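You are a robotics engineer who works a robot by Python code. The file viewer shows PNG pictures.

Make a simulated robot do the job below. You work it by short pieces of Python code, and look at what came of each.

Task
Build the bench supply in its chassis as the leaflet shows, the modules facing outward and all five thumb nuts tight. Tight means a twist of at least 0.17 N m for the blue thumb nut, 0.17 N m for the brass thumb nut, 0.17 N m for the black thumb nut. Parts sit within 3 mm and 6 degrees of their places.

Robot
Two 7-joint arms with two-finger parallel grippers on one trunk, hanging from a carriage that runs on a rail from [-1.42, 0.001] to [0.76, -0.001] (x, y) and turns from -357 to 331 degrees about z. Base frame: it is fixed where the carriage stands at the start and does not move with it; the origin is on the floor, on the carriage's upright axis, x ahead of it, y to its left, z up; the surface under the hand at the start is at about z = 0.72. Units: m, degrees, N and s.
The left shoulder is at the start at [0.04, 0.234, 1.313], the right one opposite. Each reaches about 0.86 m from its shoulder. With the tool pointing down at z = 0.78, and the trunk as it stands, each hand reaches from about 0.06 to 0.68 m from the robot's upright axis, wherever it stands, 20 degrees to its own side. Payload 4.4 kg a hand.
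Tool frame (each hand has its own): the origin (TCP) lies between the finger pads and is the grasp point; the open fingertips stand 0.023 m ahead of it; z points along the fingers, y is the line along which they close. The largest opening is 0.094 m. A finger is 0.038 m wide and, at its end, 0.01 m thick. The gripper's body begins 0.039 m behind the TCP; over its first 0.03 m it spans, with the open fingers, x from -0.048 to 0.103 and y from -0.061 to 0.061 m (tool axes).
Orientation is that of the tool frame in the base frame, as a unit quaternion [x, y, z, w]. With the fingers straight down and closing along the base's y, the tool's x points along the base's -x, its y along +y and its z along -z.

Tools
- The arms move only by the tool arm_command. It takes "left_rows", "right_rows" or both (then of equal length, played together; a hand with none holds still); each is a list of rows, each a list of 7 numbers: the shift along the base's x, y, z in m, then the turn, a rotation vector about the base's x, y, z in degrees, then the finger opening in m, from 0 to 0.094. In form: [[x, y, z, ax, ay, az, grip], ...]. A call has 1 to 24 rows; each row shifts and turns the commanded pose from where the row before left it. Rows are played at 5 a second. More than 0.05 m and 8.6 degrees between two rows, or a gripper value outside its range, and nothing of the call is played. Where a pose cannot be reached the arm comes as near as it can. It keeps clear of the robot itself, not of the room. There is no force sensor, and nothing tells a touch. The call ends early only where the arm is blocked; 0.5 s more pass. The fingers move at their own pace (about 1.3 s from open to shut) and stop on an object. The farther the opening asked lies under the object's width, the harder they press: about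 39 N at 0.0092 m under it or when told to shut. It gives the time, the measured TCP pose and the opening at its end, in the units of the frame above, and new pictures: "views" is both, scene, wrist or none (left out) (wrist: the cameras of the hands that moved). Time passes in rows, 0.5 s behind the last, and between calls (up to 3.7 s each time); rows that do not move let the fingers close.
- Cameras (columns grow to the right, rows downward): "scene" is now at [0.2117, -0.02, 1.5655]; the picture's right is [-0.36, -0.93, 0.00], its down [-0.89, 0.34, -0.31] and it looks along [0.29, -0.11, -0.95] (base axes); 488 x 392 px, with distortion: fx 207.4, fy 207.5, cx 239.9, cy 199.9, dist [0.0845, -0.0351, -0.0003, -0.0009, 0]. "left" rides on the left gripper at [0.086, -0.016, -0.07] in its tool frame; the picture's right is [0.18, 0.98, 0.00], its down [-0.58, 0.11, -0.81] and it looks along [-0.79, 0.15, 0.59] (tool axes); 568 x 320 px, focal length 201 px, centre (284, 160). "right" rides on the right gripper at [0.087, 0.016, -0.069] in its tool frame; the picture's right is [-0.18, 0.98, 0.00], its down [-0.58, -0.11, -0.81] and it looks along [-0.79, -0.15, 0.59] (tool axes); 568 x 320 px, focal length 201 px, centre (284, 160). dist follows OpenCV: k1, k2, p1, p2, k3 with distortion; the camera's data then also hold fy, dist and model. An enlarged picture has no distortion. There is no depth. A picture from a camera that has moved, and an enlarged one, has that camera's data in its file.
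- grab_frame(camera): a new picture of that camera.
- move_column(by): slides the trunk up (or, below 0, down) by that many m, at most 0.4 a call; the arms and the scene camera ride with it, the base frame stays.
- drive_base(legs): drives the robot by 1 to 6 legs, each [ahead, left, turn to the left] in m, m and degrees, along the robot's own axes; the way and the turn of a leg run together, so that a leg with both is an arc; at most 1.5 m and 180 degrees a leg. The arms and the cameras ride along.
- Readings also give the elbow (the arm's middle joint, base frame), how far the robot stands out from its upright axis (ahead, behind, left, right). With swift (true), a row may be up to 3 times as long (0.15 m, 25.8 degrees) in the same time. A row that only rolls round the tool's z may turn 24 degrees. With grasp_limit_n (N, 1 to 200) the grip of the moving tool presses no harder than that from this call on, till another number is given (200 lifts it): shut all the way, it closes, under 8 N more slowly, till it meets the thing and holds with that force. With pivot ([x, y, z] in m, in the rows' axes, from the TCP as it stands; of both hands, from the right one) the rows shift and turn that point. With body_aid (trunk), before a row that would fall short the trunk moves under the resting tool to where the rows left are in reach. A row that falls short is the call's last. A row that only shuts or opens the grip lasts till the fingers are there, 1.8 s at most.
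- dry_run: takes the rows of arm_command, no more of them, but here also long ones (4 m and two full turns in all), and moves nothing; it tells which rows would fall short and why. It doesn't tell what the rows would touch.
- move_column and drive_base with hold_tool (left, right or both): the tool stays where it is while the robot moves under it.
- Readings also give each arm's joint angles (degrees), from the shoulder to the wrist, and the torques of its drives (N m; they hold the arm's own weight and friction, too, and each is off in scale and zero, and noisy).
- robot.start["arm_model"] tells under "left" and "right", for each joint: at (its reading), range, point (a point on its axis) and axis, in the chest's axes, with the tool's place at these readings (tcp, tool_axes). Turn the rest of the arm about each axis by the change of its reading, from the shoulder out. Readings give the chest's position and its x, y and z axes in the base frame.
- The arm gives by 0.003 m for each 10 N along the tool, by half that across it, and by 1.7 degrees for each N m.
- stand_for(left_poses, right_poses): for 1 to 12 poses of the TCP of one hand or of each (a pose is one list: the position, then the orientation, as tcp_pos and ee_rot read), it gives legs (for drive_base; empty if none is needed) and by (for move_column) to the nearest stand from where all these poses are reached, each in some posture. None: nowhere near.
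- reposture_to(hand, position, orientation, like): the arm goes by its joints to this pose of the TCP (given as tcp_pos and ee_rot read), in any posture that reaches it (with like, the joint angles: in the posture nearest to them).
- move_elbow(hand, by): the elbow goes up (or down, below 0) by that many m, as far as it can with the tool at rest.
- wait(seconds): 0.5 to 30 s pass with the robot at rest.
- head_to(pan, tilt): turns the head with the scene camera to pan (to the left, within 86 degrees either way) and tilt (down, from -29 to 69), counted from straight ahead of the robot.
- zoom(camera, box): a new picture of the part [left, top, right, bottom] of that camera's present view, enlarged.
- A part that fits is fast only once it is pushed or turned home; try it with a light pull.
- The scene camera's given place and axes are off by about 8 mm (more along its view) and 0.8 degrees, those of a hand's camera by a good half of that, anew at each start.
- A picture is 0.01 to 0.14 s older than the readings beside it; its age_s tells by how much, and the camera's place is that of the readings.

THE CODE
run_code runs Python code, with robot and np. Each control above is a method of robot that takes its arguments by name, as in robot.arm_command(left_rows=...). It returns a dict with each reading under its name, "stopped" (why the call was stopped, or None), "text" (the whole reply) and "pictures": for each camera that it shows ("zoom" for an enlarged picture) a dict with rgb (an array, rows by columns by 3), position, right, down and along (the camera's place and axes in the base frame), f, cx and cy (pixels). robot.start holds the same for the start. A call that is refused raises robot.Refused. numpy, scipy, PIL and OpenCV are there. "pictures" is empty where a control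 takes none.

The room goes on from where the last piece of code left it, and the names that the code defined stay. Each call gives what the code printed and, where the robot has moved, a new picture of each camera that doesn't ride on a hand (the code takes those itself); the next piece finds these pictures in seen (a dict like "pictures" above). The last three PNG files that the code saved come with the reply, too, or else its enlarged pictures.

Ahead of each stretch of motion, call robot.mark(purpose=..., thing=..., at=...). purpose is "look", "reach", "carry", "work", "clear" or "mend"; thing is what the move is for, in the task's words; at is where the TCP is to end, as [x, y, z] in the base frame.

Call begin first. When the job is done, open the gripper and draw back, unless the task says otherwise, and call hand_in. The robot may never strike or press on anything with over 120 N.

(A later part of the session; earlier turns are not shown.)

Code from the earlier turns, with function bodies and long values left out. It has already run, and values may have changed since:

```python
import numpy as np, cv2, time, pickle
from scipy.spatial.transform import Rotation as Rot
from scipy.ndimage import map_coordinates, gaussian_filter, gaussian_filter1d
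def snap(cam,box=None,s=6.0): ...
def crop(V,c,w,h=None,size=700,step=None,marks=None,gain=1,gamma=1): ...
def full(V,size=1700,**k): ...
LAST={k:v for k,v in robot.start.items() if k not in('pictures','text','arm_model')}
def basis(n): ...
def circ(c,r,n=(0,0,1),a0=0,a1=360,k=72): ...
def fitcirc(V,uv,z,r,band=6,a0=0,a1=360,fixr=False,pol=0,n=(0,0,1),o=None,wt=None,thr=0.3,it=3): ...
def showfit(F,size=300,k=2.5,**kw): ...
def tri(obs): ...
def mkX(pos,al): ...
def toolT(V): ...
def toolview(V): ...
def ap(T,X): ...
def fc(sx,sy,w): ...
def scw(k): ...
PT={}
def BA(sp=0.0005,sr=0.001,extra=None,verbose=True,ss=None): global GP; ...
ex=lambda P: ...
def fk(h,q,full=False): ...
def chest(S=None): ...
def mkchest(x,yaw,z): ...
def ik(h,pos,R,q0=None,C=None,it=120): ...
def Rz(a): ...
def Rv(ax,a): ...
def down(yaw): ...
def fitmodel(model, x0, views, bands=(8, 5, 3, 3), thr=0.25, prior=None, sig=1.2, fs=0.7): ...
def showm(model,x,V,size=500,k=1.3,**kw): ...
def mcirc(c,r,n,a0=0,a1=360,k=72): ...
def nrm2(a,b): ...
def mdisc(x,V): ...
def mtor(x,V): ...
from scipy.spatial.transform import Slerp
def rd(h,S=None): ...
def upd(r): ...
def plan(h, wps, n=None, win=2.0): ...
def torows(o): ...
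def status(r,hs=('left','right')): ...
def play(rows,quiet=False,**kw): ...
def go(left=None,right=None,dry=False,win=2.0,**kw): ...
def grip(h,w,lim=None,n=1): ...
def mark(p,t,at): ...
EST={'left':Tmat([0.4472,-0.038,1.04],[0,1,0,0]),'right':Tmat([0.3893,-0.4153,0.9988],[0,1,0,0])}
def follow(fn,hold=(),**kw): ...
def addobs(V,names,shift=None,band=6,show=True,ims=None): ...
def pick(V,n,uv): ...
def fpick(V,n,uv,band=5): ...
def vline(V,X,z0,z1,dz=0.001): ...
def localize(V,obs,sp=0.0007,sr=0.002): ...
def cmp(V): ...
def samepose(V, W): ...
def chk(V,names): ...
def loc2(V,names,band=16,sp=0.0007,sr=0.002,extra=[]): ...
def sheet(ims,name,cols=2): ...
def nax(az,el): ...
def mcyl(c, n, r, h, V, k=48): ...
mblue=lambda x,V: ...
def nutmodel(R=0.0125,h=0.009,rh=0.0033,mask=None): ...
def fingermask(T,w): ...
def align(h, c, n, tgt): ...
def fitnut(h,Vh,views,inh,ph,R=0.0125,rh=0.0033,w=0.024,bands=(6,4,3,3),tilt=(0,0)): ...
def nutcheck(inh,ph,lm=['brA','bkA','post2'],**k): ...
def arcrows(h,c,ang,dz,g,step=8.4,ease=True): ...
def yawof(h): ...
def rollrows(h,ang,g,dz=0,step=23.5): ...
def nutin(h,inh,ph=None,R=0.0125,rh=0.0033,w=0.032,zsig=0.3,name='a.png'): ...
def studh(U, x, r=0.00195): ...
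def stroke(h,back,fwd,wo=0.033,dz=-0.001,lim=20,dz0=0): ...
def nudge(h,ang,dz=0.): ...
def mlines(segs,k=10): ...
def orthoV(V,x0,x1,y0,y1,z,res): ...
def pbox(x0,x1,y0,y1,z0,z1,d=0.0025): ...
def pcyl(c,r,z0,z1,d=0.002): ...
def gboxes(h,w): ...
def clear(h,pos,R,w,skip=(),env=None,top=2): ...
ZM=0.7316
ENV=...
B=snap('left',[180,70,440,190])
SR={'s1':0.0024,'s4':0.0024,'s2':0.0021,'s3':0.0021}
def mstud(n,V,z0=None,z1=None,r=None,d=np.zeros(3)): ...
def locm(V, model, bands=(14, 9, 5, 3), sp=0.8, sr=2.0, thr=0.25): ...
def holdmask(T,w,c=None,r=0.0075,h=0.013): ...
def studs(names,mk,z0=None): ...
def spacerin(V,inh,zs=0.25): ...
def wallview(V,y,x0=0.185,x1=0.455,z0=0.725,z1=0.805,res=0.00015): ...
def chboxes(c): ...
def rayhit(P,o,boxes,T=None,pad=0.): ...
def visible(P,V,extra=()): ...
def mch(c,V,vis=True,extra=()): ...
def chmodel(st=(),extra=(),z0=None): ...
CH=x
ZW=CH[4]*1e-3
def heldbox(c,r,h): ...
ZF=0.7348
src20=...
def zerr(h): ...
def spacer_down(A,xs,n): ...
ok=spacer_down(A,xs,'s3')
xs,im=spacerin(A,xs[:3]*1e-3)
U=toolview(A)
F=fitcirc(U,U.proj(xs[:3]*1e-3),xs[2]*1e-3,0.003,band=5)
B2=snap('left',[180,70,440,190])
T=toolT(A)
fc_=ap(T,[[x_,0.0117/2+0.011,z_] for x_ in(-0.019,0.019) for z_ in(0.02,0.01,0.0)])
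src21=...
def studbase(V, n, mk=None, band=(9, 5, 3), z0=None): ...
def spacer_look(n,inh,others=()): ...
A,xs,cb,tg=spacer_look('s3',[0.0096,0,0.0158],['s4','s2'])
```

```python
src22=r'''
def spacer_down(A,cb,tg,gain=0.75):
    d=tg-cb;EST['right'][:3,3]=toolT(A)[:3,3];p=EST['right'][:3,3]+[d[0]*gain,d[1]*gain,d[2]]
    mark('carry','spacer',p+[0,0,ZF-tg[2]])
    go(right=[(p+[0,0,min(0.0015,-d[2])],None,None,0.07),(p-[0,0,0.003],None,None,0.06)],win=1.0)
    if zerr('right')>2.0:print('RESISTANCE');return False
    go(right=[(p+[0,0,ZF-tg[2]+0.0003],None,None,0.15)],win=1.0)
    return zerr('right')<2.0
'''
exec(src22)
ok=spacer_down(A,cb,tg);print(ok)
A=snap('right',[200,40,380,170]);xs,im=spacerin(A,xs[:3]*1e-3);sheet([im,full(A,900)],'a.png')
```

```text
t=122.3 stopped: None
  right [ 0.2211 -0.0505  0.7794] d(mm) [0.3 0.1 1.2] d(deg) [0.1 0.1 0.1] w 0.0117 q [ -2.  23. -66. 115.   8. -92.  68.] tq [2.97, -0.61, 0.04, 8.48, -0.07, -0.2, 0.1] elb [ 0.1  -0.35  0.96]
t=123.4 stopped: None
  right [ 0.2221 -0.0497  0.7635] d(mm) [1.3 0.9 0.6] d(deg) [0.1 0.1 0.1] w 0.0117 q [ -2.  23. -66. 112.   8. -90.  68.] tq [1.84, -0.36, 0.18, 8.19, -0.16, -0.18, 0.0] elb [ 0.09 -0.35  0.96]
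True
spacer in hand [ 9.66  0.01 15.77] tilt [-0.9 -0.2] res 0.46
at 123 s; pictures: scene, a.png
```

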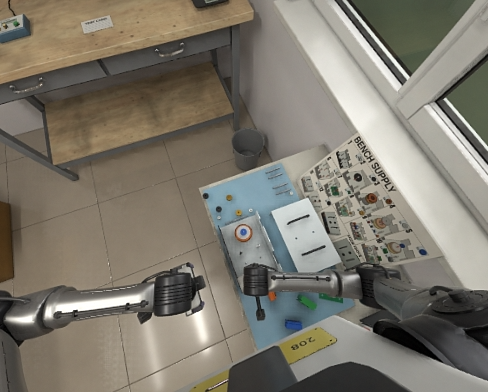

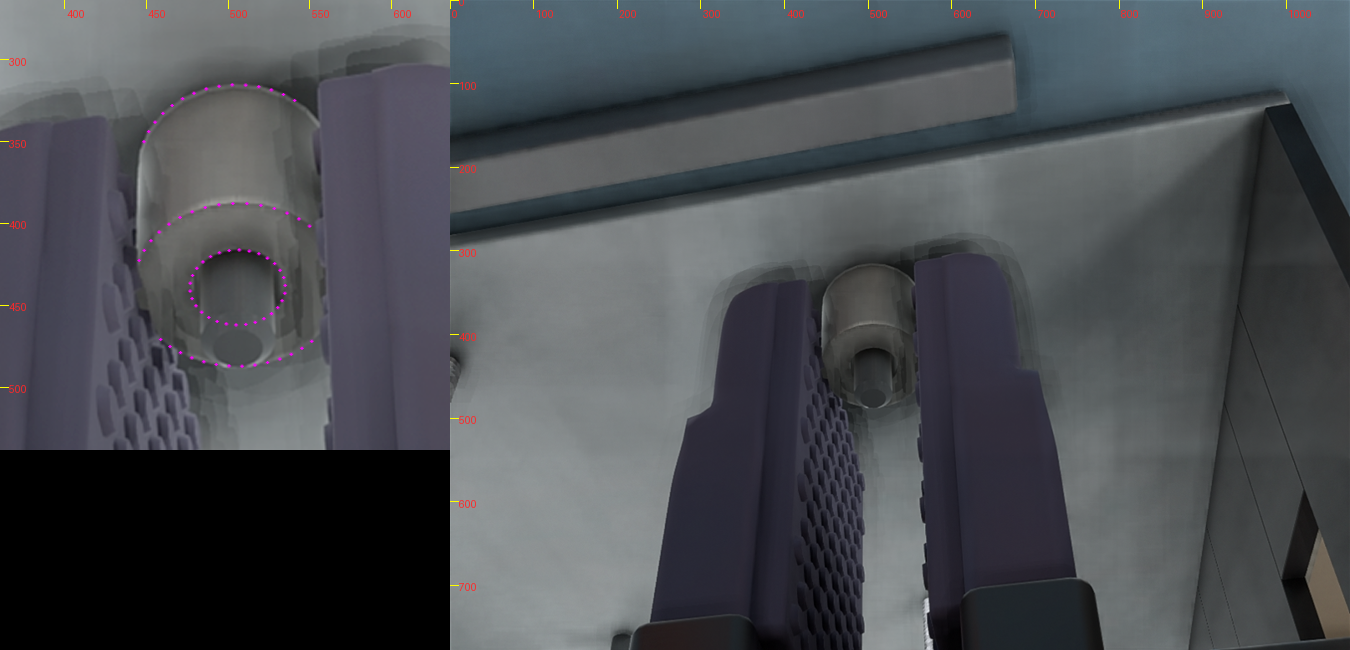

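```python
src23=r'''
def checkpath(h,wps,skip=(),show=3):
    o=plan(h,wps);res={}
    for i,(a,b) in enumerate(zip(o[:-1],o[1:])):
        for t in(0.5,1):
            R=Slerp([0,1],Rot.from_matrix([a[1],b[1]]))(t).as_matrix();w=b[2] if b[2]>0 else LAST[h+'_width']
            for d,n,part in clear(h,a[0]*(1-t)+b[0]*t,R,w,skip=skip,top=4):
                if n not in res or d<res[n][0]:res[n]=(d,n,part,i)
    out=sorted(res.values())[:show];print('rows',len(o)-1,'clearance',out);return out[0][0] if out else 99
def sgo(h,wps,skip=(),minc=0.5,**kw):
    if checkpath(h,wps,skip)<minc:raise RuntimeError('path too close')
    return go(**{h:wps},**kw)
def find_round(n,r,pol,lm=()):
    A=snap('right',[190,0,400,170]);cmp(A);best=None
    for o in[(0,0),(10,0),(-10,0),(0,10),(0,-10)]:
        F=fitcirc(A,A.proj(PT[n])+o,PT[n][2],r,band=12,pol=pol,it=4);sc=F['res']+abs(F['r']-r)/r*3+(1 if F['m']<0.5 else 0)
        if best is None or sc<best[0]:best=(sc,F)
    F=best[1];rel=F['c']-toolT(A)[:3,3];print(n,F['c'],'was',PT[n],'r',round(F['r'],5),'score',round(best[0],2),'rel',rel);return A,F,rel
'''
exec(src23)
ENV['front']=pbox(0.194,0.444,-0.0036,-0.0005,ZM,ZW);ENV['back']=pbox(0.194,0.444,-0.161,-0.158,ZM,ZW);ENV.pop('spD')
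p=EST['right'][:3,3].copy()
mark('clear','spacer',p+[0,0,0.09])
r=grip('right',0.021)
g=PT['spB']+[0.0095,0,0.017]
mark('reach','spacer',g)
r=sgo('right',[(p+[0,0,0.03],None,None,0.5),(p+[0.005,-0.005,0.10],None),([0.45,-0.14,0.865],None),(g+[0,0,0.07],None),(g+[0,0,0.025],None,None,0.45)],skip=('s3',))
A,F,rel=find_round('spB',0.003,1);full(A,900,marks=[F['pts']]).save('a.png')
```

```text
t=123.9 stopped: None
  right [ 0.2221 -0.0497  0.7635] d(mm) [1.3 0.9 0.6] d(deg) [0.1 0.1 0.1] w 0.0209 q [ -2.  23. -66. 112.   8. -90.  68.] tq [2.39, -0.57, 0.12, 8.47, -0.07, -0.26, 0.12] elb [ 0.09 -0.35  0.96]
rows 15 clearance [(7.5, 'front', 'body', 0), (10.6, 'mat', 'tip-1', 0), (10.9, 'back', 'tip-1', 12)]
t=127.2 stopped: None
  right [ 0.4751 -0.1482  0.7854] d(mm) [-0.9 -0.2 -0.2] d(deg) [0.1 0.1 0.1] w 0.0209 q [ 19.  23. -48.  92.  30. -88.  44.] tq [11.73, 2.64, 3.81, 7.62, -0.11, -0.13, 0.06] elb [ 0.23 -0.36  0.99]
view 62 right [ 0.4749 -0.1499  0.7838] -EST mm [-1.1 -1.9 -1.8] deg [0.14 0.13 0.05]
spB [ 0.4647 -0.1489  0.7436] was [ 0.4665 -0.148   0.7436] r 0.00287 score 0.39 rel [-0.0101  0.0009 -0.0402]
at 127 s; pictures: scene, a.png
```

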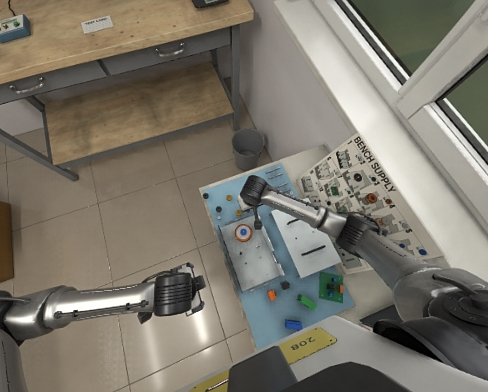

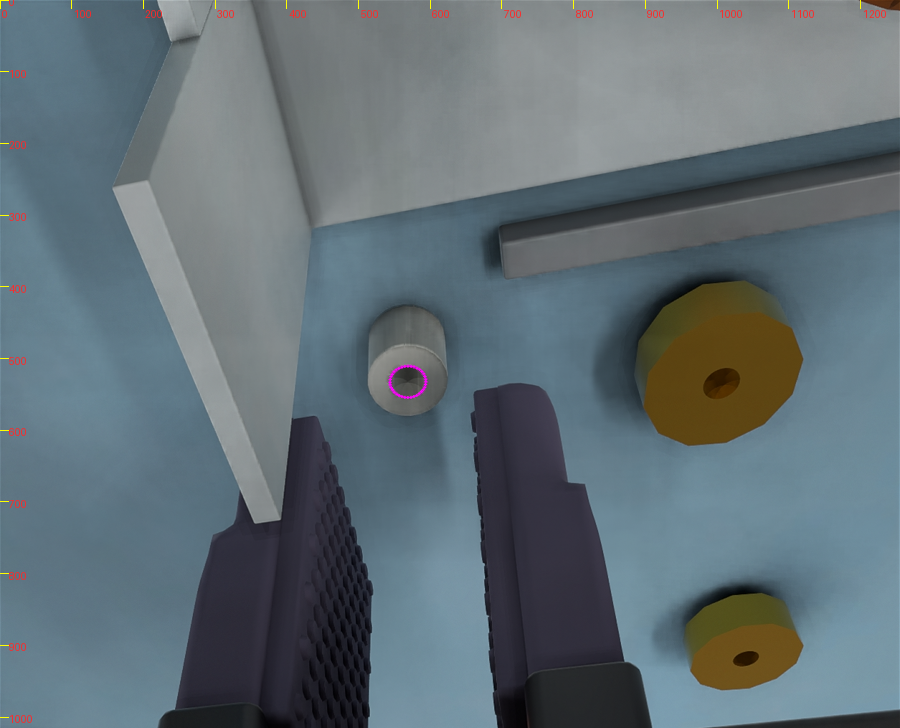

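```python
loc2(A,['brA','brB'],extra=[('spB',F['uv'])]);cmp(A);EST['right'][:3,3]=toolT(A)[:3,3]
g=PT['spB']+[0.0098,0,0.0172]
r=go(right=[(g+[0,0,0.006],None,None,0.3),(g,None,None,0.12)])
r=grip('right',0.0,lim=12);ENV.pop('spB')
tg=PT['s4'];t=np.array([tg[0]+0.0098,tg[1],tg[2]+0.029+0.003])
mark('carry','spacer',[t[0],t[1],0.764])
r=sgo('right',[(g+[0,0,0.05],None,None,0.5),([0.455,-0.14,0.868],None),([0.24,-0.112,0.868],None),([t[0],t[1],0.83],None),(t+[0,0,0.008],None,None,0.45),(t,None,None,0.12)],skip=('mat',))
A,xs,cb,tg=spacer_look('s4',[0.0098,0,0.0168],['s2','s1'])
```

```text
['spB', 'brA', 'brB'] loc 62 [ 0.63  1.01  1.48  0.67 -0.43  0.91] res [-0.4  0.3  0.7  0.2 -0.2 -0.3]
view 62 right [ 0.4755 -0.1487  0.7853] -EST mm [-0.5 -0.7 -0.3] deg [0.18 0.11 0.1 ]
t=128.5 stopped: None
  right [ 0.4768 -0.1486  0.7619] d(mm) [ 0.5 -0.6  1.1] d(deg) [0.1 0.1 0.1] w 0.0209 q [ 19.  22. -48.  87.  29. -84.  42.] tq [12.51, 1.41, 3.53, 7.43, -0.09, -0.21, 0.08] elb [ 0.23 -0.35  0.98]
t=129.7 stopped: None
  right [ 0.4769 -0.1485  0.7618] d(mm) [ 0.6 -0.5  1. ] d(deg) [0.1 0.1 0.1] w 0.0125 q [ 19.  22. -48.  87.  29. -84.  42.] tq [12.1, 1.73, 3.36, 7.41, -0.05, -0.2, 0.12] elb [ 0.23 -0.35  0.98]
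rows 16 clearance [(2.6, 'railL', 'tip+1', 0), (6.5, 'back', 'body', 0), (9.2, 's4', 'tip-1', 15)]
t=133.4 stopped: None
  right [ 0.2209 -0.1097  0.7931] d(mm) [0.1 0.9 0.8] d(deg) [0.1 0.1 0.1] w 0.0125 q [ -5.  31. -61. 122.  10. -91.  65.] tq [1.51, 3.29, 0.78, 8.65, 0.04, -0.31, 0.07] elb [ 0.08 -0.4   0.98]
spacer in hand [ 9.21 -0.18 18.91] tilt [-0.8  0.5] res 0.3
locm 63 [-1.86  0.01  0.1  -1.35  1.15  0.17] n 93 med 0.6
view 63 right [ 0.2211 -0.1094  0.7933] -EST mm [0.3 1.3 1. ] deg [ 0.07  0.18 -0.04]
s4 local shift [-0.53  0.07  2.44] res 0.09 n 25
foot [ 0.2119 -0.1092  0.7624] target [ 0.2105 -0.1106  0.7603] off mm [-1.37 -1.39 -2.1 ]
at 133 s; pictures: scene, a.png
```

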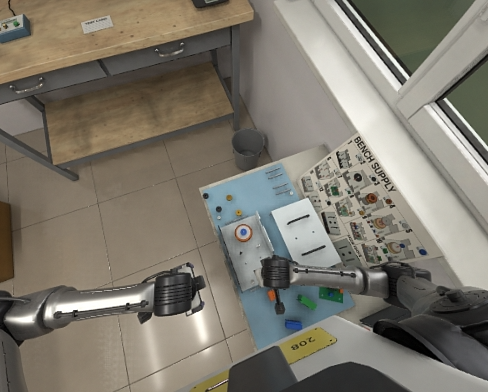

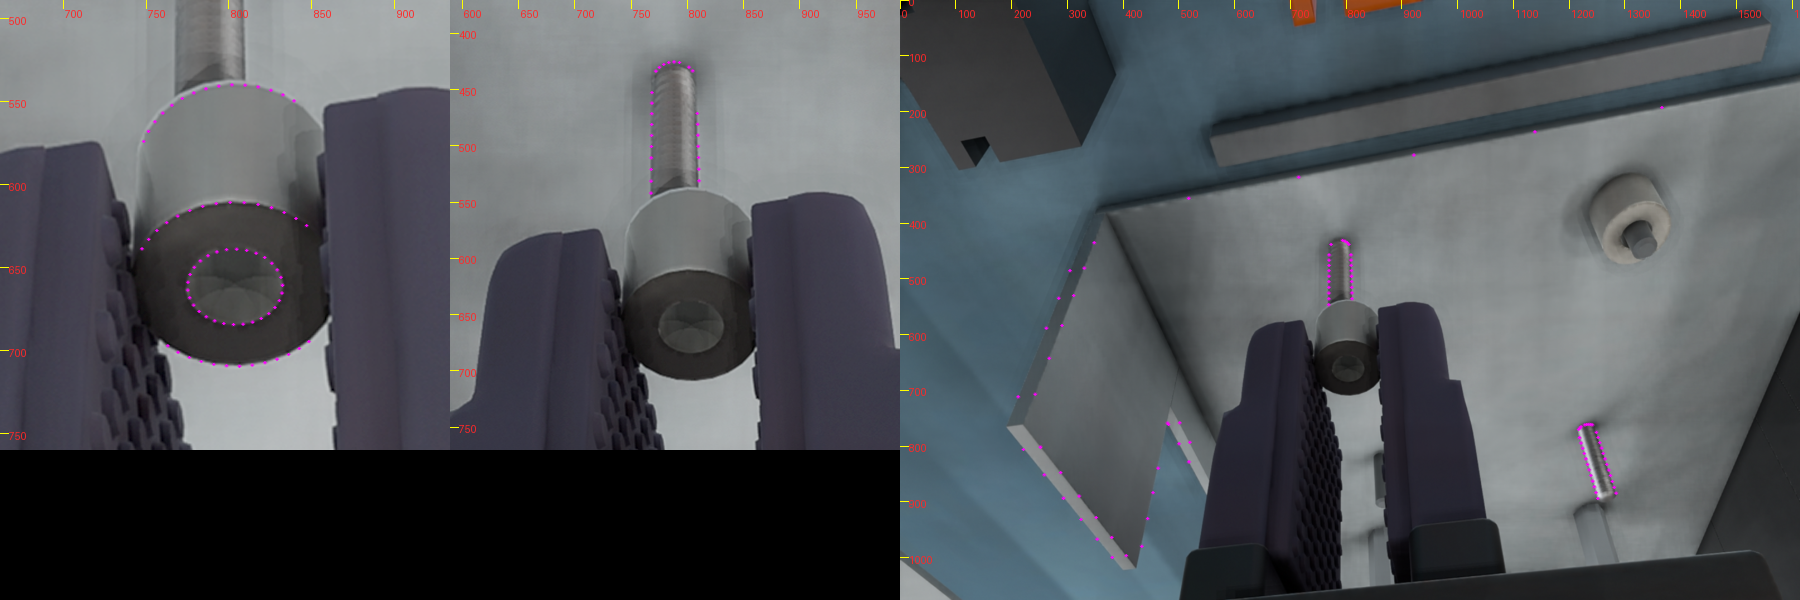

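```python
cb2=cb+[-0.0004,0,0.0005]
ok=spacer_down(A,cb2,tg,gain=0.8);print(ok)
A=snap('right',[200,40,380,170]);xs,im=spacerin(A,xs[:3]*1e-3);sheet([im,full(A,900)],'a.png')
```

```text
t=134.3 stopped: None
  right [ 0.2215 -0.1099  0.7904] d(mm) [1.2 0.6 2.7] d(deg) [0.2 0.2 0.1] w 0.0125 q [ -5.  31. -61. 121.  10. -90.  65.] tq [2.09, 3.4, 1.0, 5.31, -0.34, 0.02, 0.08] elb [ 0.08 -0.41  0.98]
RESISTANCE
False
spacer in hand [ 9.22 -0.16 18.91] tilt [-1.3  0.2] res 0.38
at 134 s; pictures: scene, a.png
```

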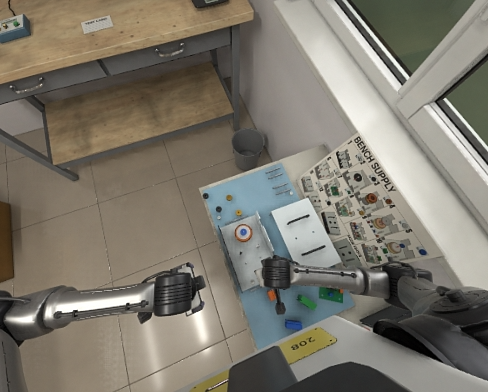

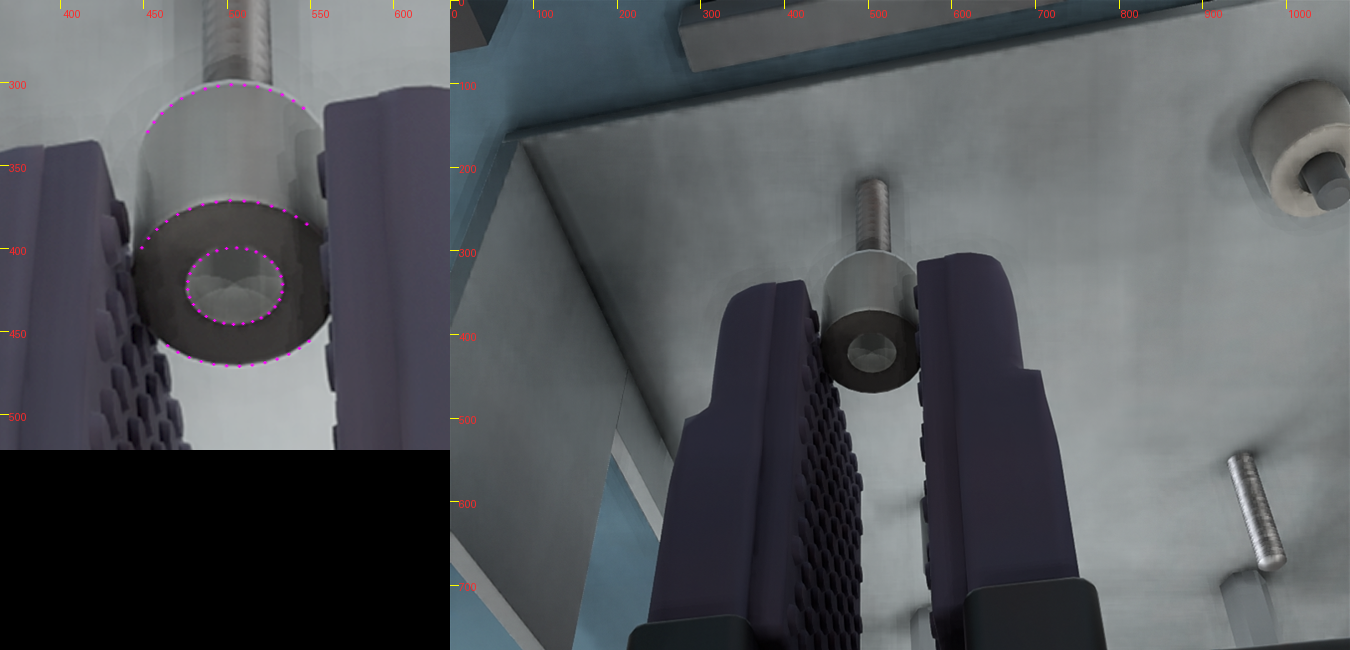

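```python
A,xs,cb,tg=spacer_look('s4',[0.0095,0,0.0185],['s2','s1'])
U=toolview(A);F=fitcirc(U,U.proj(xs[:3]*1e-3),xs[2]*1e-3,0.003,band=5);X=A.onz(F['uv'],PT['s4'][2]+0.012);print(X,ap(np.linalg.inv(toolT(A)),X),(tg-X)*1e3)
```

```text
spacer in hand [ 9.29 -0.15 18.82] tilt [-1.3  0.3] res 0.35
locm 65 [-2.3   0.51  0.99  0.12 -0.   -1.16] n 80 med 0.66
view 65 right [ 0.2196 -0.1111  0.7901] -EST mm [-0.7 -0.7  2.5] deg [0.12 0.26 0.01]
s4 local shift [-0.51  0.03  2.44] res 0.17 n 20
foot [ 0.2103 -0.1109  0.7594] target [ 0.2105 -0.1106  0.7603] off mm [0.24 0.31 0.94]
[ 0.2094 -0.111   0.7723] [ 0.0101 -0.      0.0179] [  1.0777   0.3614 -12.    ]
at 134 s; pictures: a.png
```

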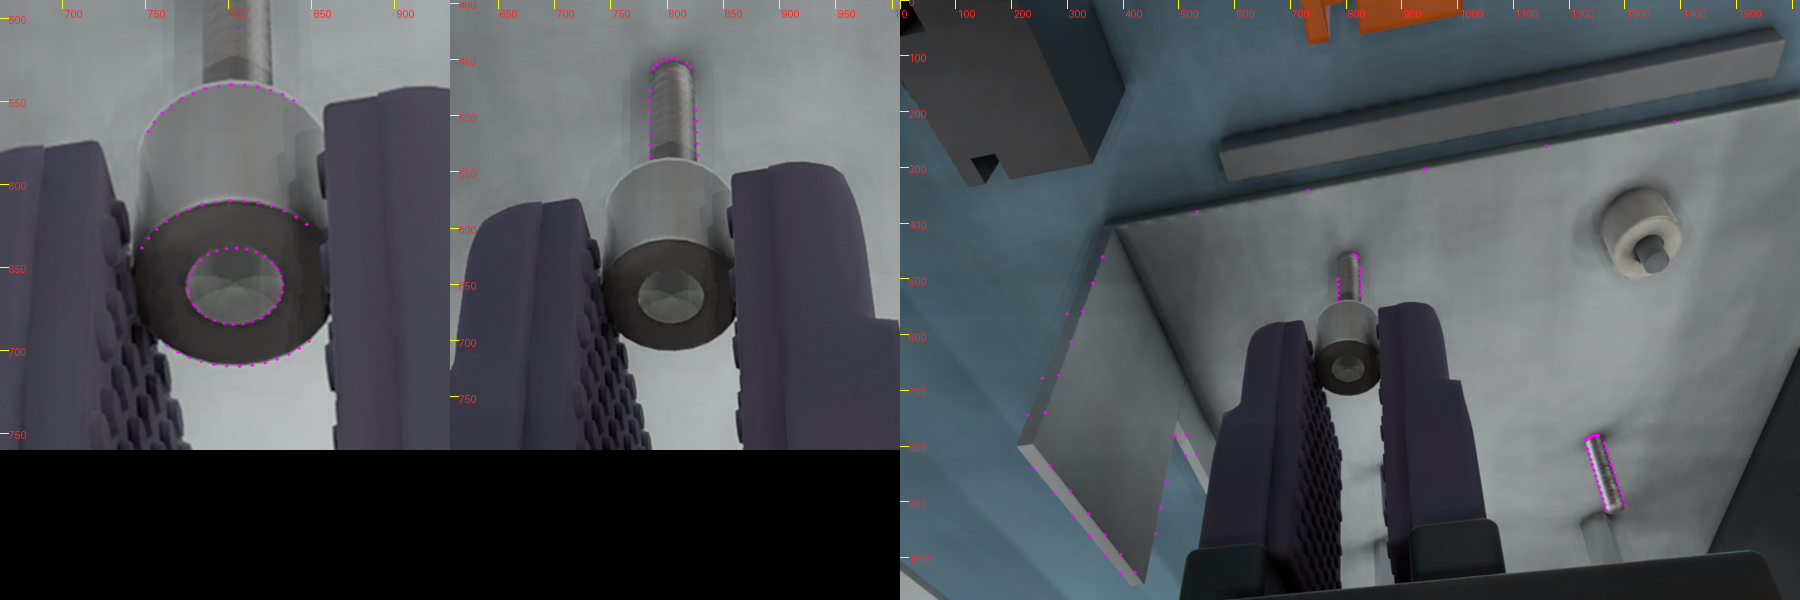

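```python
mark('mend','spacer',EST['right'][:3,3]+[0.0008,0.0002,0])
r=play({'right':[[0,0,0.0018,0,0,0,0],[0.0004,0.0001,0.0003,0,0,0,0],[0.0004,0.0001,0,0,0,0,0],[0,0,-0.001,0,0,0,0],[0,0,-0.0015,0,0,0,0]]})
A,xs,cb,tg=spacer_look('s4',[0.0101,0,0.018],['s2','s1'])
```

```text
t=135.6 stopped: None
  right [ 0.2216 -0.111   0.7872] d(mm) [ 0.5 -0.7 -0.1] d(deg) [0.1 0.1 0.1] w 0.0124 q [ -5.  32. -61. 121.  11. -90.  66.] tq [1.19, 2.17, 0.84, 8.34, -0.11, -0.14, 0.09] elb [ 0.08 -0.41  0.98]
spacer in hand [ 9.34 -0.16 18.71] tilt [-2.   0.2] res 0.36
locm 66 [-1.    1.42  0.8  -0.61  0.98 -0.03] n 75 med 0.62
view 66 right [ 0.221  -0.1116  0.7869] -EST mm [-0.2 -1.4 -0.4] deg [ 0.03  0.19 -0.01]
s4 local shift [ 0.08 -0.03  2.43] res 0.4 n 16
foot [ 0.2117 -0.1115  0.7562] target [ 0.2111 -0.1107  0.7603] off mm [-0.6   0.83  4.1 ]
at 136 s; pictures: scene, a.png
```

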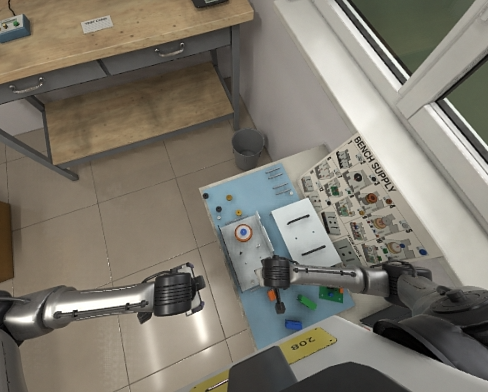

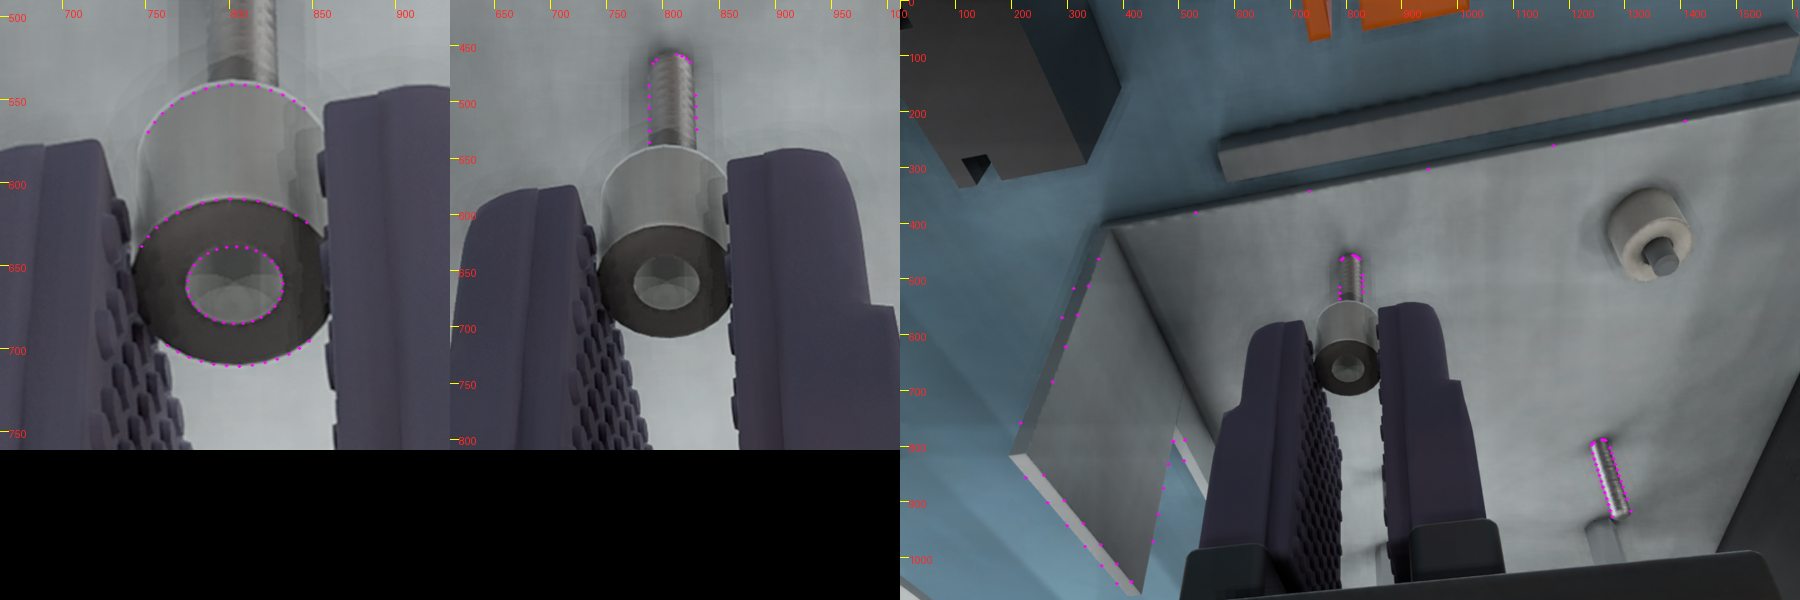

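```python
EST['right'][:3,3]=[0.221,-0.1114,0.787];p=np.array([0.221,-0.1111,0.7652])
mark('carry','spacer',p)
r=go(right=[(p,None,None,0.17)],win=1.0)
assert zerr('right')<2.2
mark('clear','spacer',p+[0,0,0.09])
r=grip('right',0.021)
g=PT['spC']+[-0.004,0,0.0175]
mark('reach','spacer',g)
r=sgo('right',[(p+[0,0,0.03],None,None,0.5),(p+[0.005,0.005,0.105],down(15)),([0.36,-0.06,0.87],down(95)),(g+[-0.005,-0.005,0.09],down(175)),(g+[0,0,0.025],down(180),None,0.5)],skip=('s4',))
A,F,rel=find_round('spC',0.003,1);full(A,900,marks=[F['pts']]).save('a.png')
```

```text
t=136.9 stopped: None
  right [ 0.2222 -0.1113  0.7648] d(mm) [ 1.2 -0.2 -0.4] d(deg) [0.1 0.1 0.1] w 0.0124 q [ -5.  31. -62. 116.  10. -86.  65.] tq [1.65, 2.17, 0.42, 8.12, -0.14, -0.12, 0.09] elb [ 0.08 -0.4   0.98]
t=137.4 stopped: None
  right [ 0.2222 -0.1112  0.7647] d(mm) [ 1.2 -0.1 -0.5] d(deg) [0.1 0.1 0.1] w 0.0214 q [ -5.  31. -62. 116.  10. -86.  65.] tq [1.73, 2.84, 0.44, 8.09, -0.1, -0.26, 0.09] elb [ 0.08 -0.4   0.98]
rows 27 clearance [(9.1, 'back', 'body', 0), (13.1, 'mat', 'tip-1', 0), (15.3, 'front', 'tip-1', 24)]
t=143.9 stopped: None
  right [ 0.4812 -0.0144  0.784 ] d(mm) [ 0.7  0.3 -2.2] d(deg) [-0.   0.  -0.5] w 0.0214 q [  50.   15.  -95.   81.   52.  -71. -105.] tq [17.26, -1.41, 5.55, 5.37, -0.22, -0.21, 0.11] elb [ 0.37 -0.3   1.07]
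view 67 right [ 0.4826 -0.0167  0.7838] -EST mm [ 2.1 -2.  -2.5] deg [ 0.15  0.01 -0.43]
spC [ 0.4871 -0.0162  0.7437] was [ 0.4845 -0.0147  0.7437] r 0.00277 score 0.51 rel [ 0.0045  0.0005 -0.04  ]
at 144 s; pictures: scene, a.png
```

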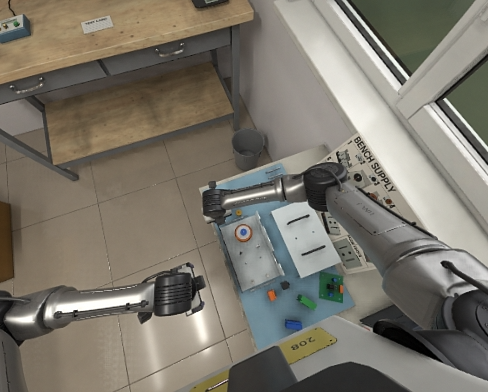

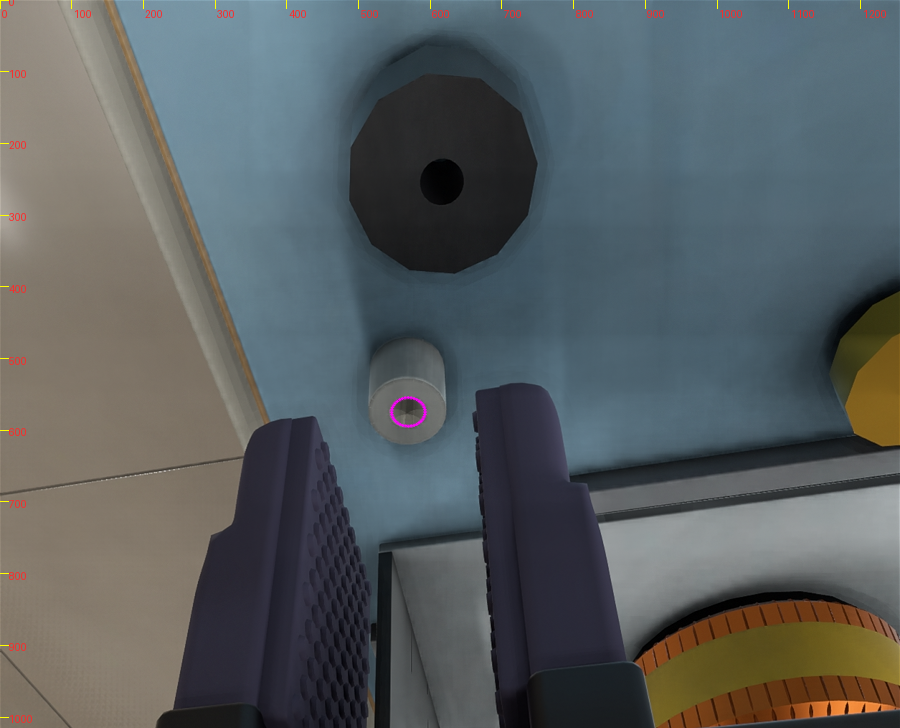

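```python
loc2(A,['bkA'],extra=[('spC',F['uv'])],band=25);cmp(A);EST['right'][:3,3]=toolT(A)[:3,3]
g=PT['spC']+[-0.004,0,0.0175]
r=go(right=[(g+[0,0,0.006],None,None,0.3),(g,None,None,0.12)])
r=grip('right',0.0,lim=12);ENV.pop('spC')
A=snap('right',[190,0,440,180]);xs,im=spacerin(A,[0.004,0,0.0175],zs=1.0);U=toolview(A)
F=fitcirc(U,U.proj(xs[:3]*1e-3),xs[2]*1e-3,0.003,band=5)
loc2(A,['bkA','brA'],band=25);cmp(A);print(ap(np.linalg.inv(toolT(A)),A.onz(F['uv'],0.7437)),A.onz(F['uv'],0.7437))
sheet([im,full(A,900)],'a.png')
```

```text
['spC', 'bkA'] loc 67 [-1.38  1.1   1.13  1.24  2.16 -0.71] res [-0.1  0.2  0.   0. ]
view 67 right [ 0.4811 -0.0154  0.7851] -EST mm [ 0.6 -0.8 -1.1] deg [ 0.22  0.13 -0.47]
t=145.2 stopped: None
  right [ 0.4818 -0.0128  0.7622] d(mm) [1.3 1.9 1. ] d(deg) [-0.  -0.1 -0.5] w 0.0214 q [  48.   13.  -95.   76.   52.  -68. -107.] tq [16.52, -2.34, 5.76, 4.93, -0.16, -0.23, 0.11] elb [ 0.37 -0.29  1.06]
t=146.3 stopped: None
  right [ 0.4818 -0.0143  0.7624] d(mm) [1.3 0.4 1.2] d(deg) [ 0.2 -0.1  0.1] w 0.0114 q [  48.   13.  -96.   76.   52.  -68. -107.] tq [16.81, -1.72, 5.32, 4.69, -0.18, -0.21, 0.13] elb [ 0.37 -0.29  1.06]
spacer in hand [ 2.88  0.18 18.18] tilt [-0.4 -1.5] res 0.22
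['bkA', 'brA'] loc 68 [-1.66  0.93  0.58  1.3   1.24  0.3 ] res [-0.1  0.2 -0.  -0.1]
view 68 right [ 0.4814 -0.014   0.7625] -EST mm [0.9 0.7 1.3] deg [0.32 0.11 0.07]
[0.0023 0.0001 0.0188] [ 0.4836 -0.014   0.7437]
at 146 s; pictures: scene, a.png
```

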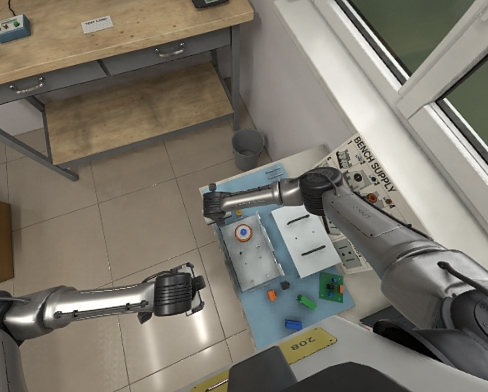

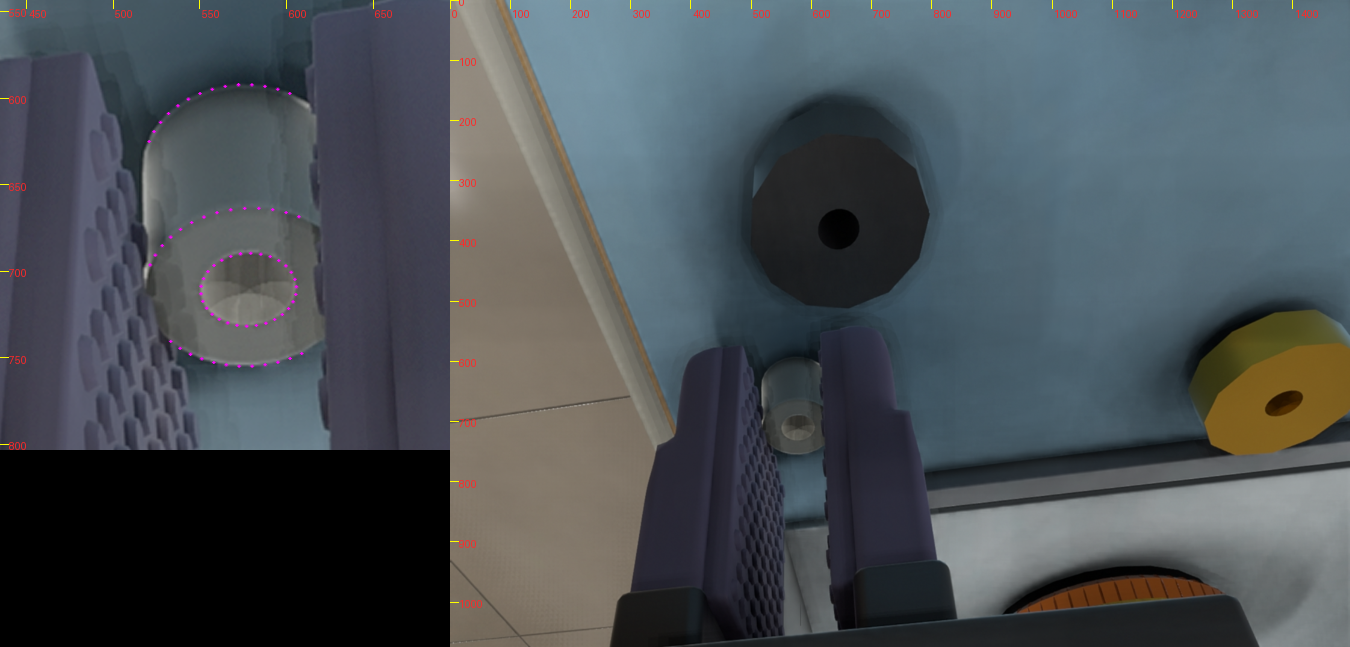

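```python
src24=r'''
def spacer_look(n,inh,others=(),zs=0.05):
    A=snap('right',[150,0,420,180]);xs,im=spacerin(A,inh,zs=zs);hb=[(heldbox(xs[:3]*1e-3,0.0072,0.0125),toolT(A))]
    locm(A,chmodel([n,*others],hb));cmp(A);tg,q=studbase(A,n,hb);tg=(tg+PT[n])/2
    cb=ap(toolT(A),xs[:3]*1e-3+[0,0,0.012]);print('foot',cb,'target',tg,'off mm',np.round((tg-cb)*1e3,2))
    sheet([im,crop(A,A.proj(tg),400,size=450,marks=[q],gamma=0.8),full(A,900,marks=[A.proj(A.fitpts)])],'a.png',3);return A,xs,cb,tg
def trim(d,dead=0.00035,over=0.0004):
    d=np.array(d,float);return np.where(np.abs(d)<dead,0,np.sign(d)*np.maximum(np.abs(d)-over,0.5*np.abs(d)))
'''
exec(src24)
EST['right'][:3,3]=toolT(A)[:3,3];inh=np.array([0.0026,0.00015,0.0185]);R=down(176)
t=PT['s1']+[0,0,0.004]-R@(inh+[0,0,0.012]);g=EST['right'][:3,3].copy()
mark('carry','spacer',[t[0],t[1],0.7655])
r=sgo('right',[(g+[0,0,0.05],None,None,0.5),([0.46,-0.025,0.868],None),([0.295,-0.05,0.868],R),([t[0],t[1],0.845],None),(t+[0,0,0.008],None,None,0.45),(t,None,None,0.12)],skip=('mat',))
A,xs,cb,tg=spacer_look('s1',inh,['s2'])
```

```text
rows 15 clearance [(6.6, 'front', 'box', 0), (6.8, 'bkA', 'tip+1', 0), (7.7, 'railL', 'tip+1', 0)]
t=149.7 stopped: None
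  right [ 0.2759 -0.0497  0.7956] d(mm) [-0.9  0.5  0.3] d(deg) [-0.1 -0.3  0.1] w 0.0114 q [  40.   25. -105.  113.   32.  -81.  -76.] tq [10.0, -0.55, 3.81, 7.07, -0.08, -0.19, 0.07] elb [ 0.32 -0.36  1.04]
spacer in hand [ 2.6   0.16 18.5 ] tilt [-0.2 -0.1] res 0.4
locm 69 [-0.76 -1.59 -1.78 17.31 -0.18  5.28] n 80 med 0.82
view 69 right [ 0.2766 -0.0515  0.7929] -EST mm [-0.2 -1.3 -2.4] deg [ 0.86 -0.29  0.42]
s1 local shift [ 0.57 -0.11  2.29] res 0.45 n 23
foot [ 0.2793 -0.0513  0.7624] target [ 0.2796 -0.0506  0.7608] off mm [ 0.36  0.74 -1.64]
at 150 s; pictures: scene, a.png
```

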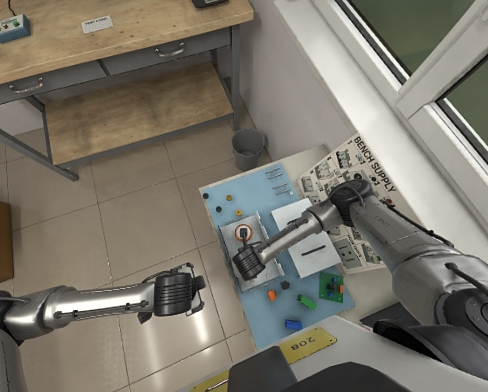

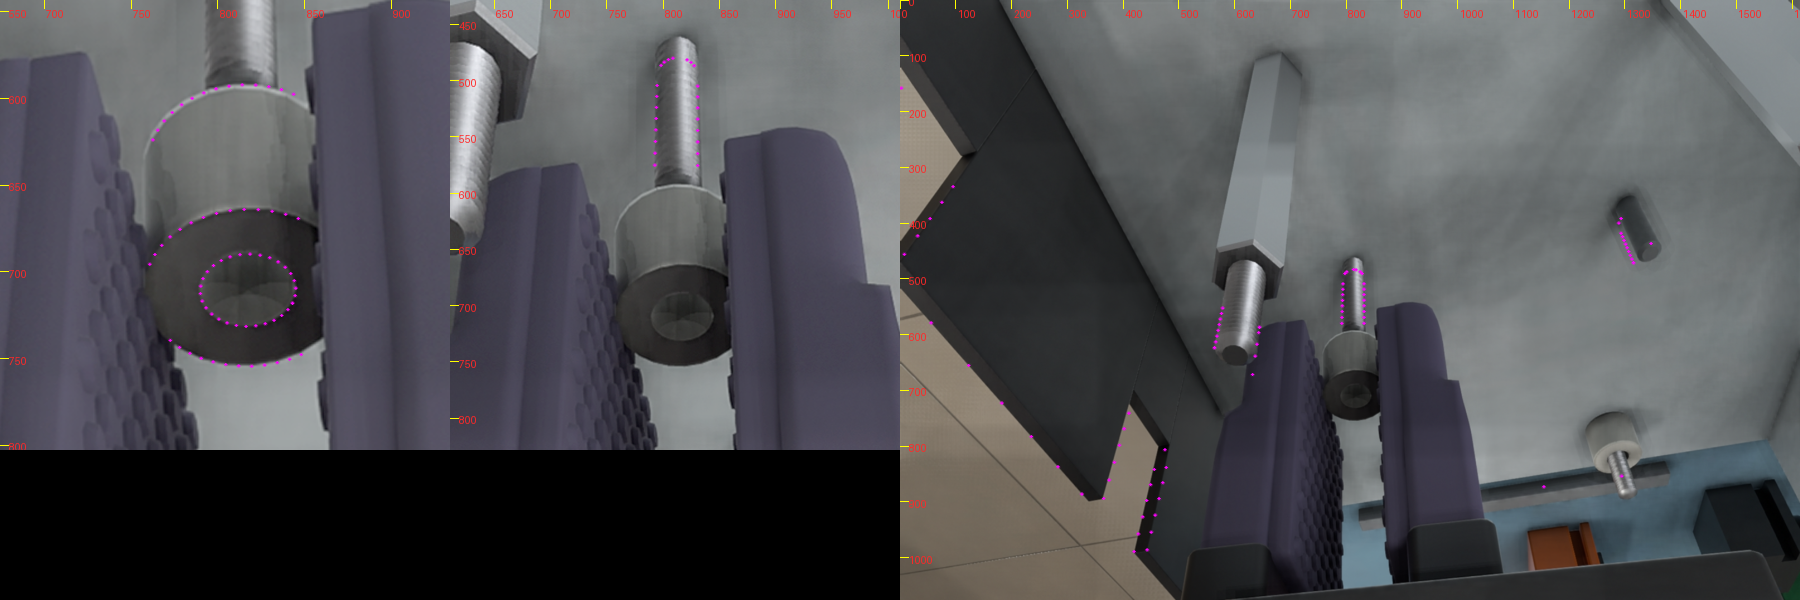

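```python
src25=r'''
def coarse(V,P,T,K,rng=3.2,st=0.4,sig=1.3,move_model=False,cap=None):
    P=P[K];T=T[K];q=V.proj(P);t=V.proj(P+1e-4*T)-q;N=np.stack([t[:,1],-t[:,0]],1);N/=np.linalg.norm(N,axis=1,keepdims=True)
    J=np.stack([((V.proj(P+(1 if move_model else -1)*1e-3*e)-q)*N).sum(1) for e in np.eye(3)],1);s=np.arange(-90,90.1,1.);prof=0;tan=np.stack([-N[:,1],N[:,0]],1)
    for o in(-2,0,2):
        Q=(q[:,None,:]+s[None,:,None]*N[:,None,:]+o*tan[:,None,:]-0.5).astype(np.float32);prof=prof+cv2.remap(V.im,Q[...,0],Q[...,1],cv2.INTER_LINEAR,borderMode=cv2.BORDER_REPLICATE).astype(float)/3
    m=np.linalg.norm(gaussian_filter1d(prof,1.3,axis=1,order=1),axis=2);m=m/(m+3);m=gaussian_filter1d(m,1.5,axis=1)
    rng=np.broadcast_to(rng,3);g=[np.arange(-r,r+1e-6,st) for r in rng];G=np.stack(np.meshgrid(*g,indexing='ij'),-1).reshape(-1,3)
    I=np.clip(np.round(G@J.T+90).astype(int),0,180);sc=m[np.arange(len(P))[None,:],I].mean(1)-0.004*((G/sig)**2).sum(1)
    return G[sc.argmax()]*1e-3
def fuse(V):
    # start value: mean of view, reading and dead reckoning; commanded orientation
    V.dp=None;T=toolT(V);E=EST[V.cam];Rd=rd(V.cam,V.state);p=(T[:3,3]+Rd[:3,3]+E[:3,3])/3
    w=0.5*Rot.from_matrix(E[:3,:3]@T[:3,:3].T).as_rotvec();V.dp=np.concatenate([np.zeros(3),w]);V.dp[:3]=p-toolT(V)[:3,3]
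def locc(V,model,**k):
    fuse(V);V.dp[:3]+=coarse(V,*model(V));return locm(V,model,bands=(6,4,3),**k)
def spacer_look(n,inh,others=(),zs=0.05,A=None):
    A=A or snap('right',[150,0,420,180]);xs,im=spacerin(A,inh,zs=zs);fuse(A);hb=[(heldbox(xs[:3]*1e-3,0.0072,0.0125),toolT(A))]
    locc(A,chmodel([n,*others],hb));cmp(A);tg,q=studbase(A,n,hb,band=(6,4,3));tg=(tg+PT[n])/2
    cb=ap(toolT(A),xs[:3]*1e-3+[0,0,0.012]);print('foot',cb,'target',tg,'off mm',np.round((tg-cb)*1e3,2))
    sheet([im,crop(A,A.proj(tg),400,size=450,marks=[q],gamma=0.8),full(A,900,marks=[A.proj(A.fitpts)])],'a.png',3);return A,xs,cb,tg
'''
exec(src25)
A,xs,cb,tg=spacer_look('s1',inh,['s2'],A=A)
```

```text
spacer in hand [ 2.6   0.16 18.5 ] tilt [-0.2 -0.1] res 0.4
locm 69 [-3.46  0.43  1.79  1.62 -7.82  0.44] n 138 med 0.58
view 69 right [ 0.2745 -0.0501  0.7955] -EST mm [-2.3  0.1  0.2] deg [-0.04 -0.72  0.15]
s1 local shift [-0.03  0.04  2.27] res 0.19 n 25
foot [ 0.2775 -0.0505  0.765 ] target [ 0.2793 -0.0505  0.7608] off mm [ 1.88 -0.03 -4.24]
at 150 s; pictures: a.png
```

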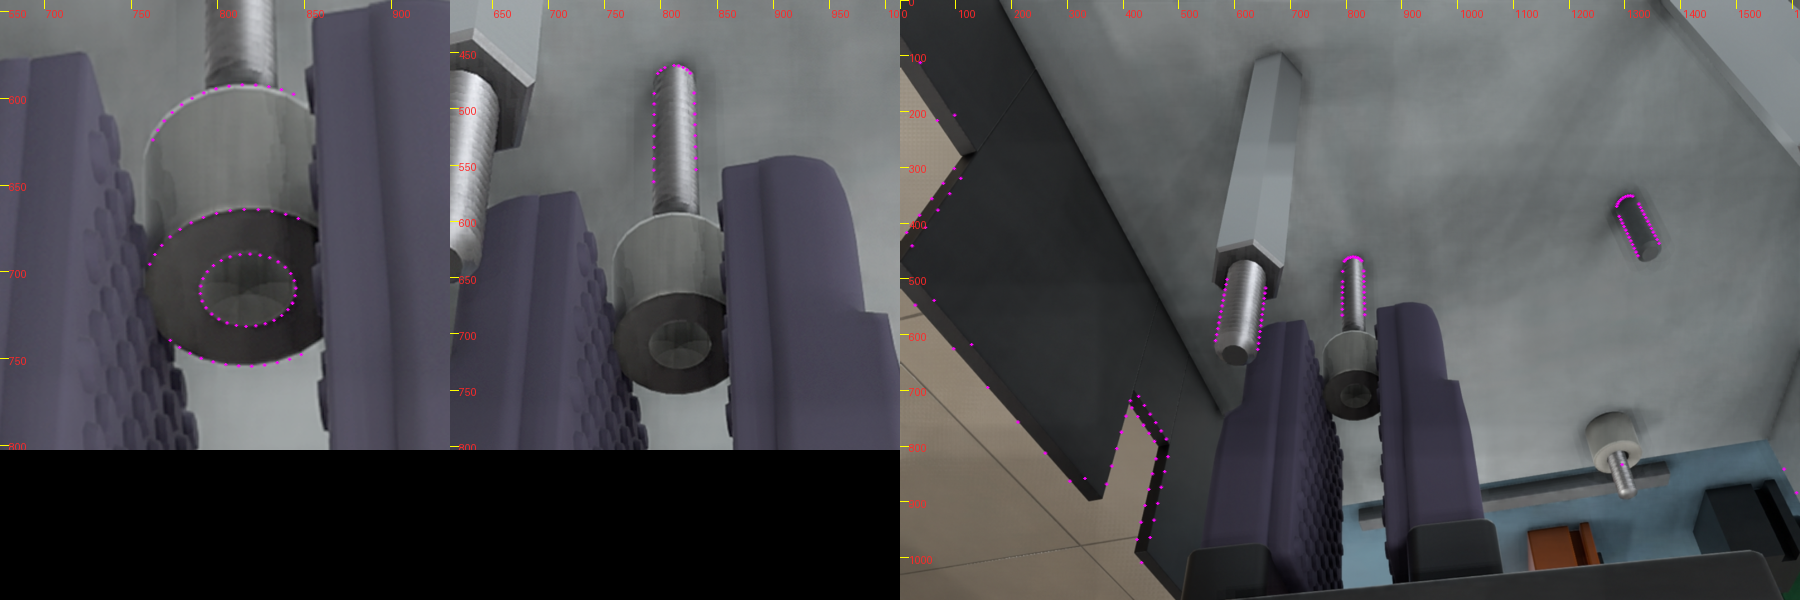

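```python
def approach(A,cb,tg,gap=0.001):
    d=tg-cb;EST['right'][:3,3]=toolT(A)[:3,3];t=trim(d[:2]);dz=d[2]+gap
    return play({'right':[[t[0]*0.6,t[1]*0.6,dz*0.4,0,0,0,0],[t[0]*0.4,t[1]*0.4,dz*0.4,0,0,0,0],[0,0,dz*0.2,0,0,0,0]]})
approach(A,cb,tg)
A,xs,cb,tg=spacer_look('s1',inh,['s2'])
```

```text
t=150.4 stopped: None
  right [ 0.2766 -0.0496  0.7918] d(mm) [ 0.6  0.5 -0.5] d(deg) [-0.1 -0.3  0.1] w 0.0114 q [  40.   25. -105.  113.   33.  -80.  -76.] tq [10.22, -0.23, 3.92, 6.95, -0.21, -0.18, 0.07] elb [ 0.31 -0.36  1.04]
spacer in hand [ 2.62  0.16 18.5 ] tilt [-0.  -1.1] res 0.27
locm 70 [-1.75 -0.03  1.04  1.41 -4.92  0.78] n 124 med 0.53
view 70 right [ 0.2764 -0.0492  0.792 ] -EST mm [ 0.4  0.9 -0.2] deg [ 0.05 -0.62  0.15]
s1 local shift [-0.07  0.06  2.31] res 0.15 n 18
foot [ 0.2793 -0.0495  0.7616] target [ 0.2793 -0.0505  0.7608] off mm [ 0.01 -1.   -0.76]
at 150 s; pictures: scene, a.png
```

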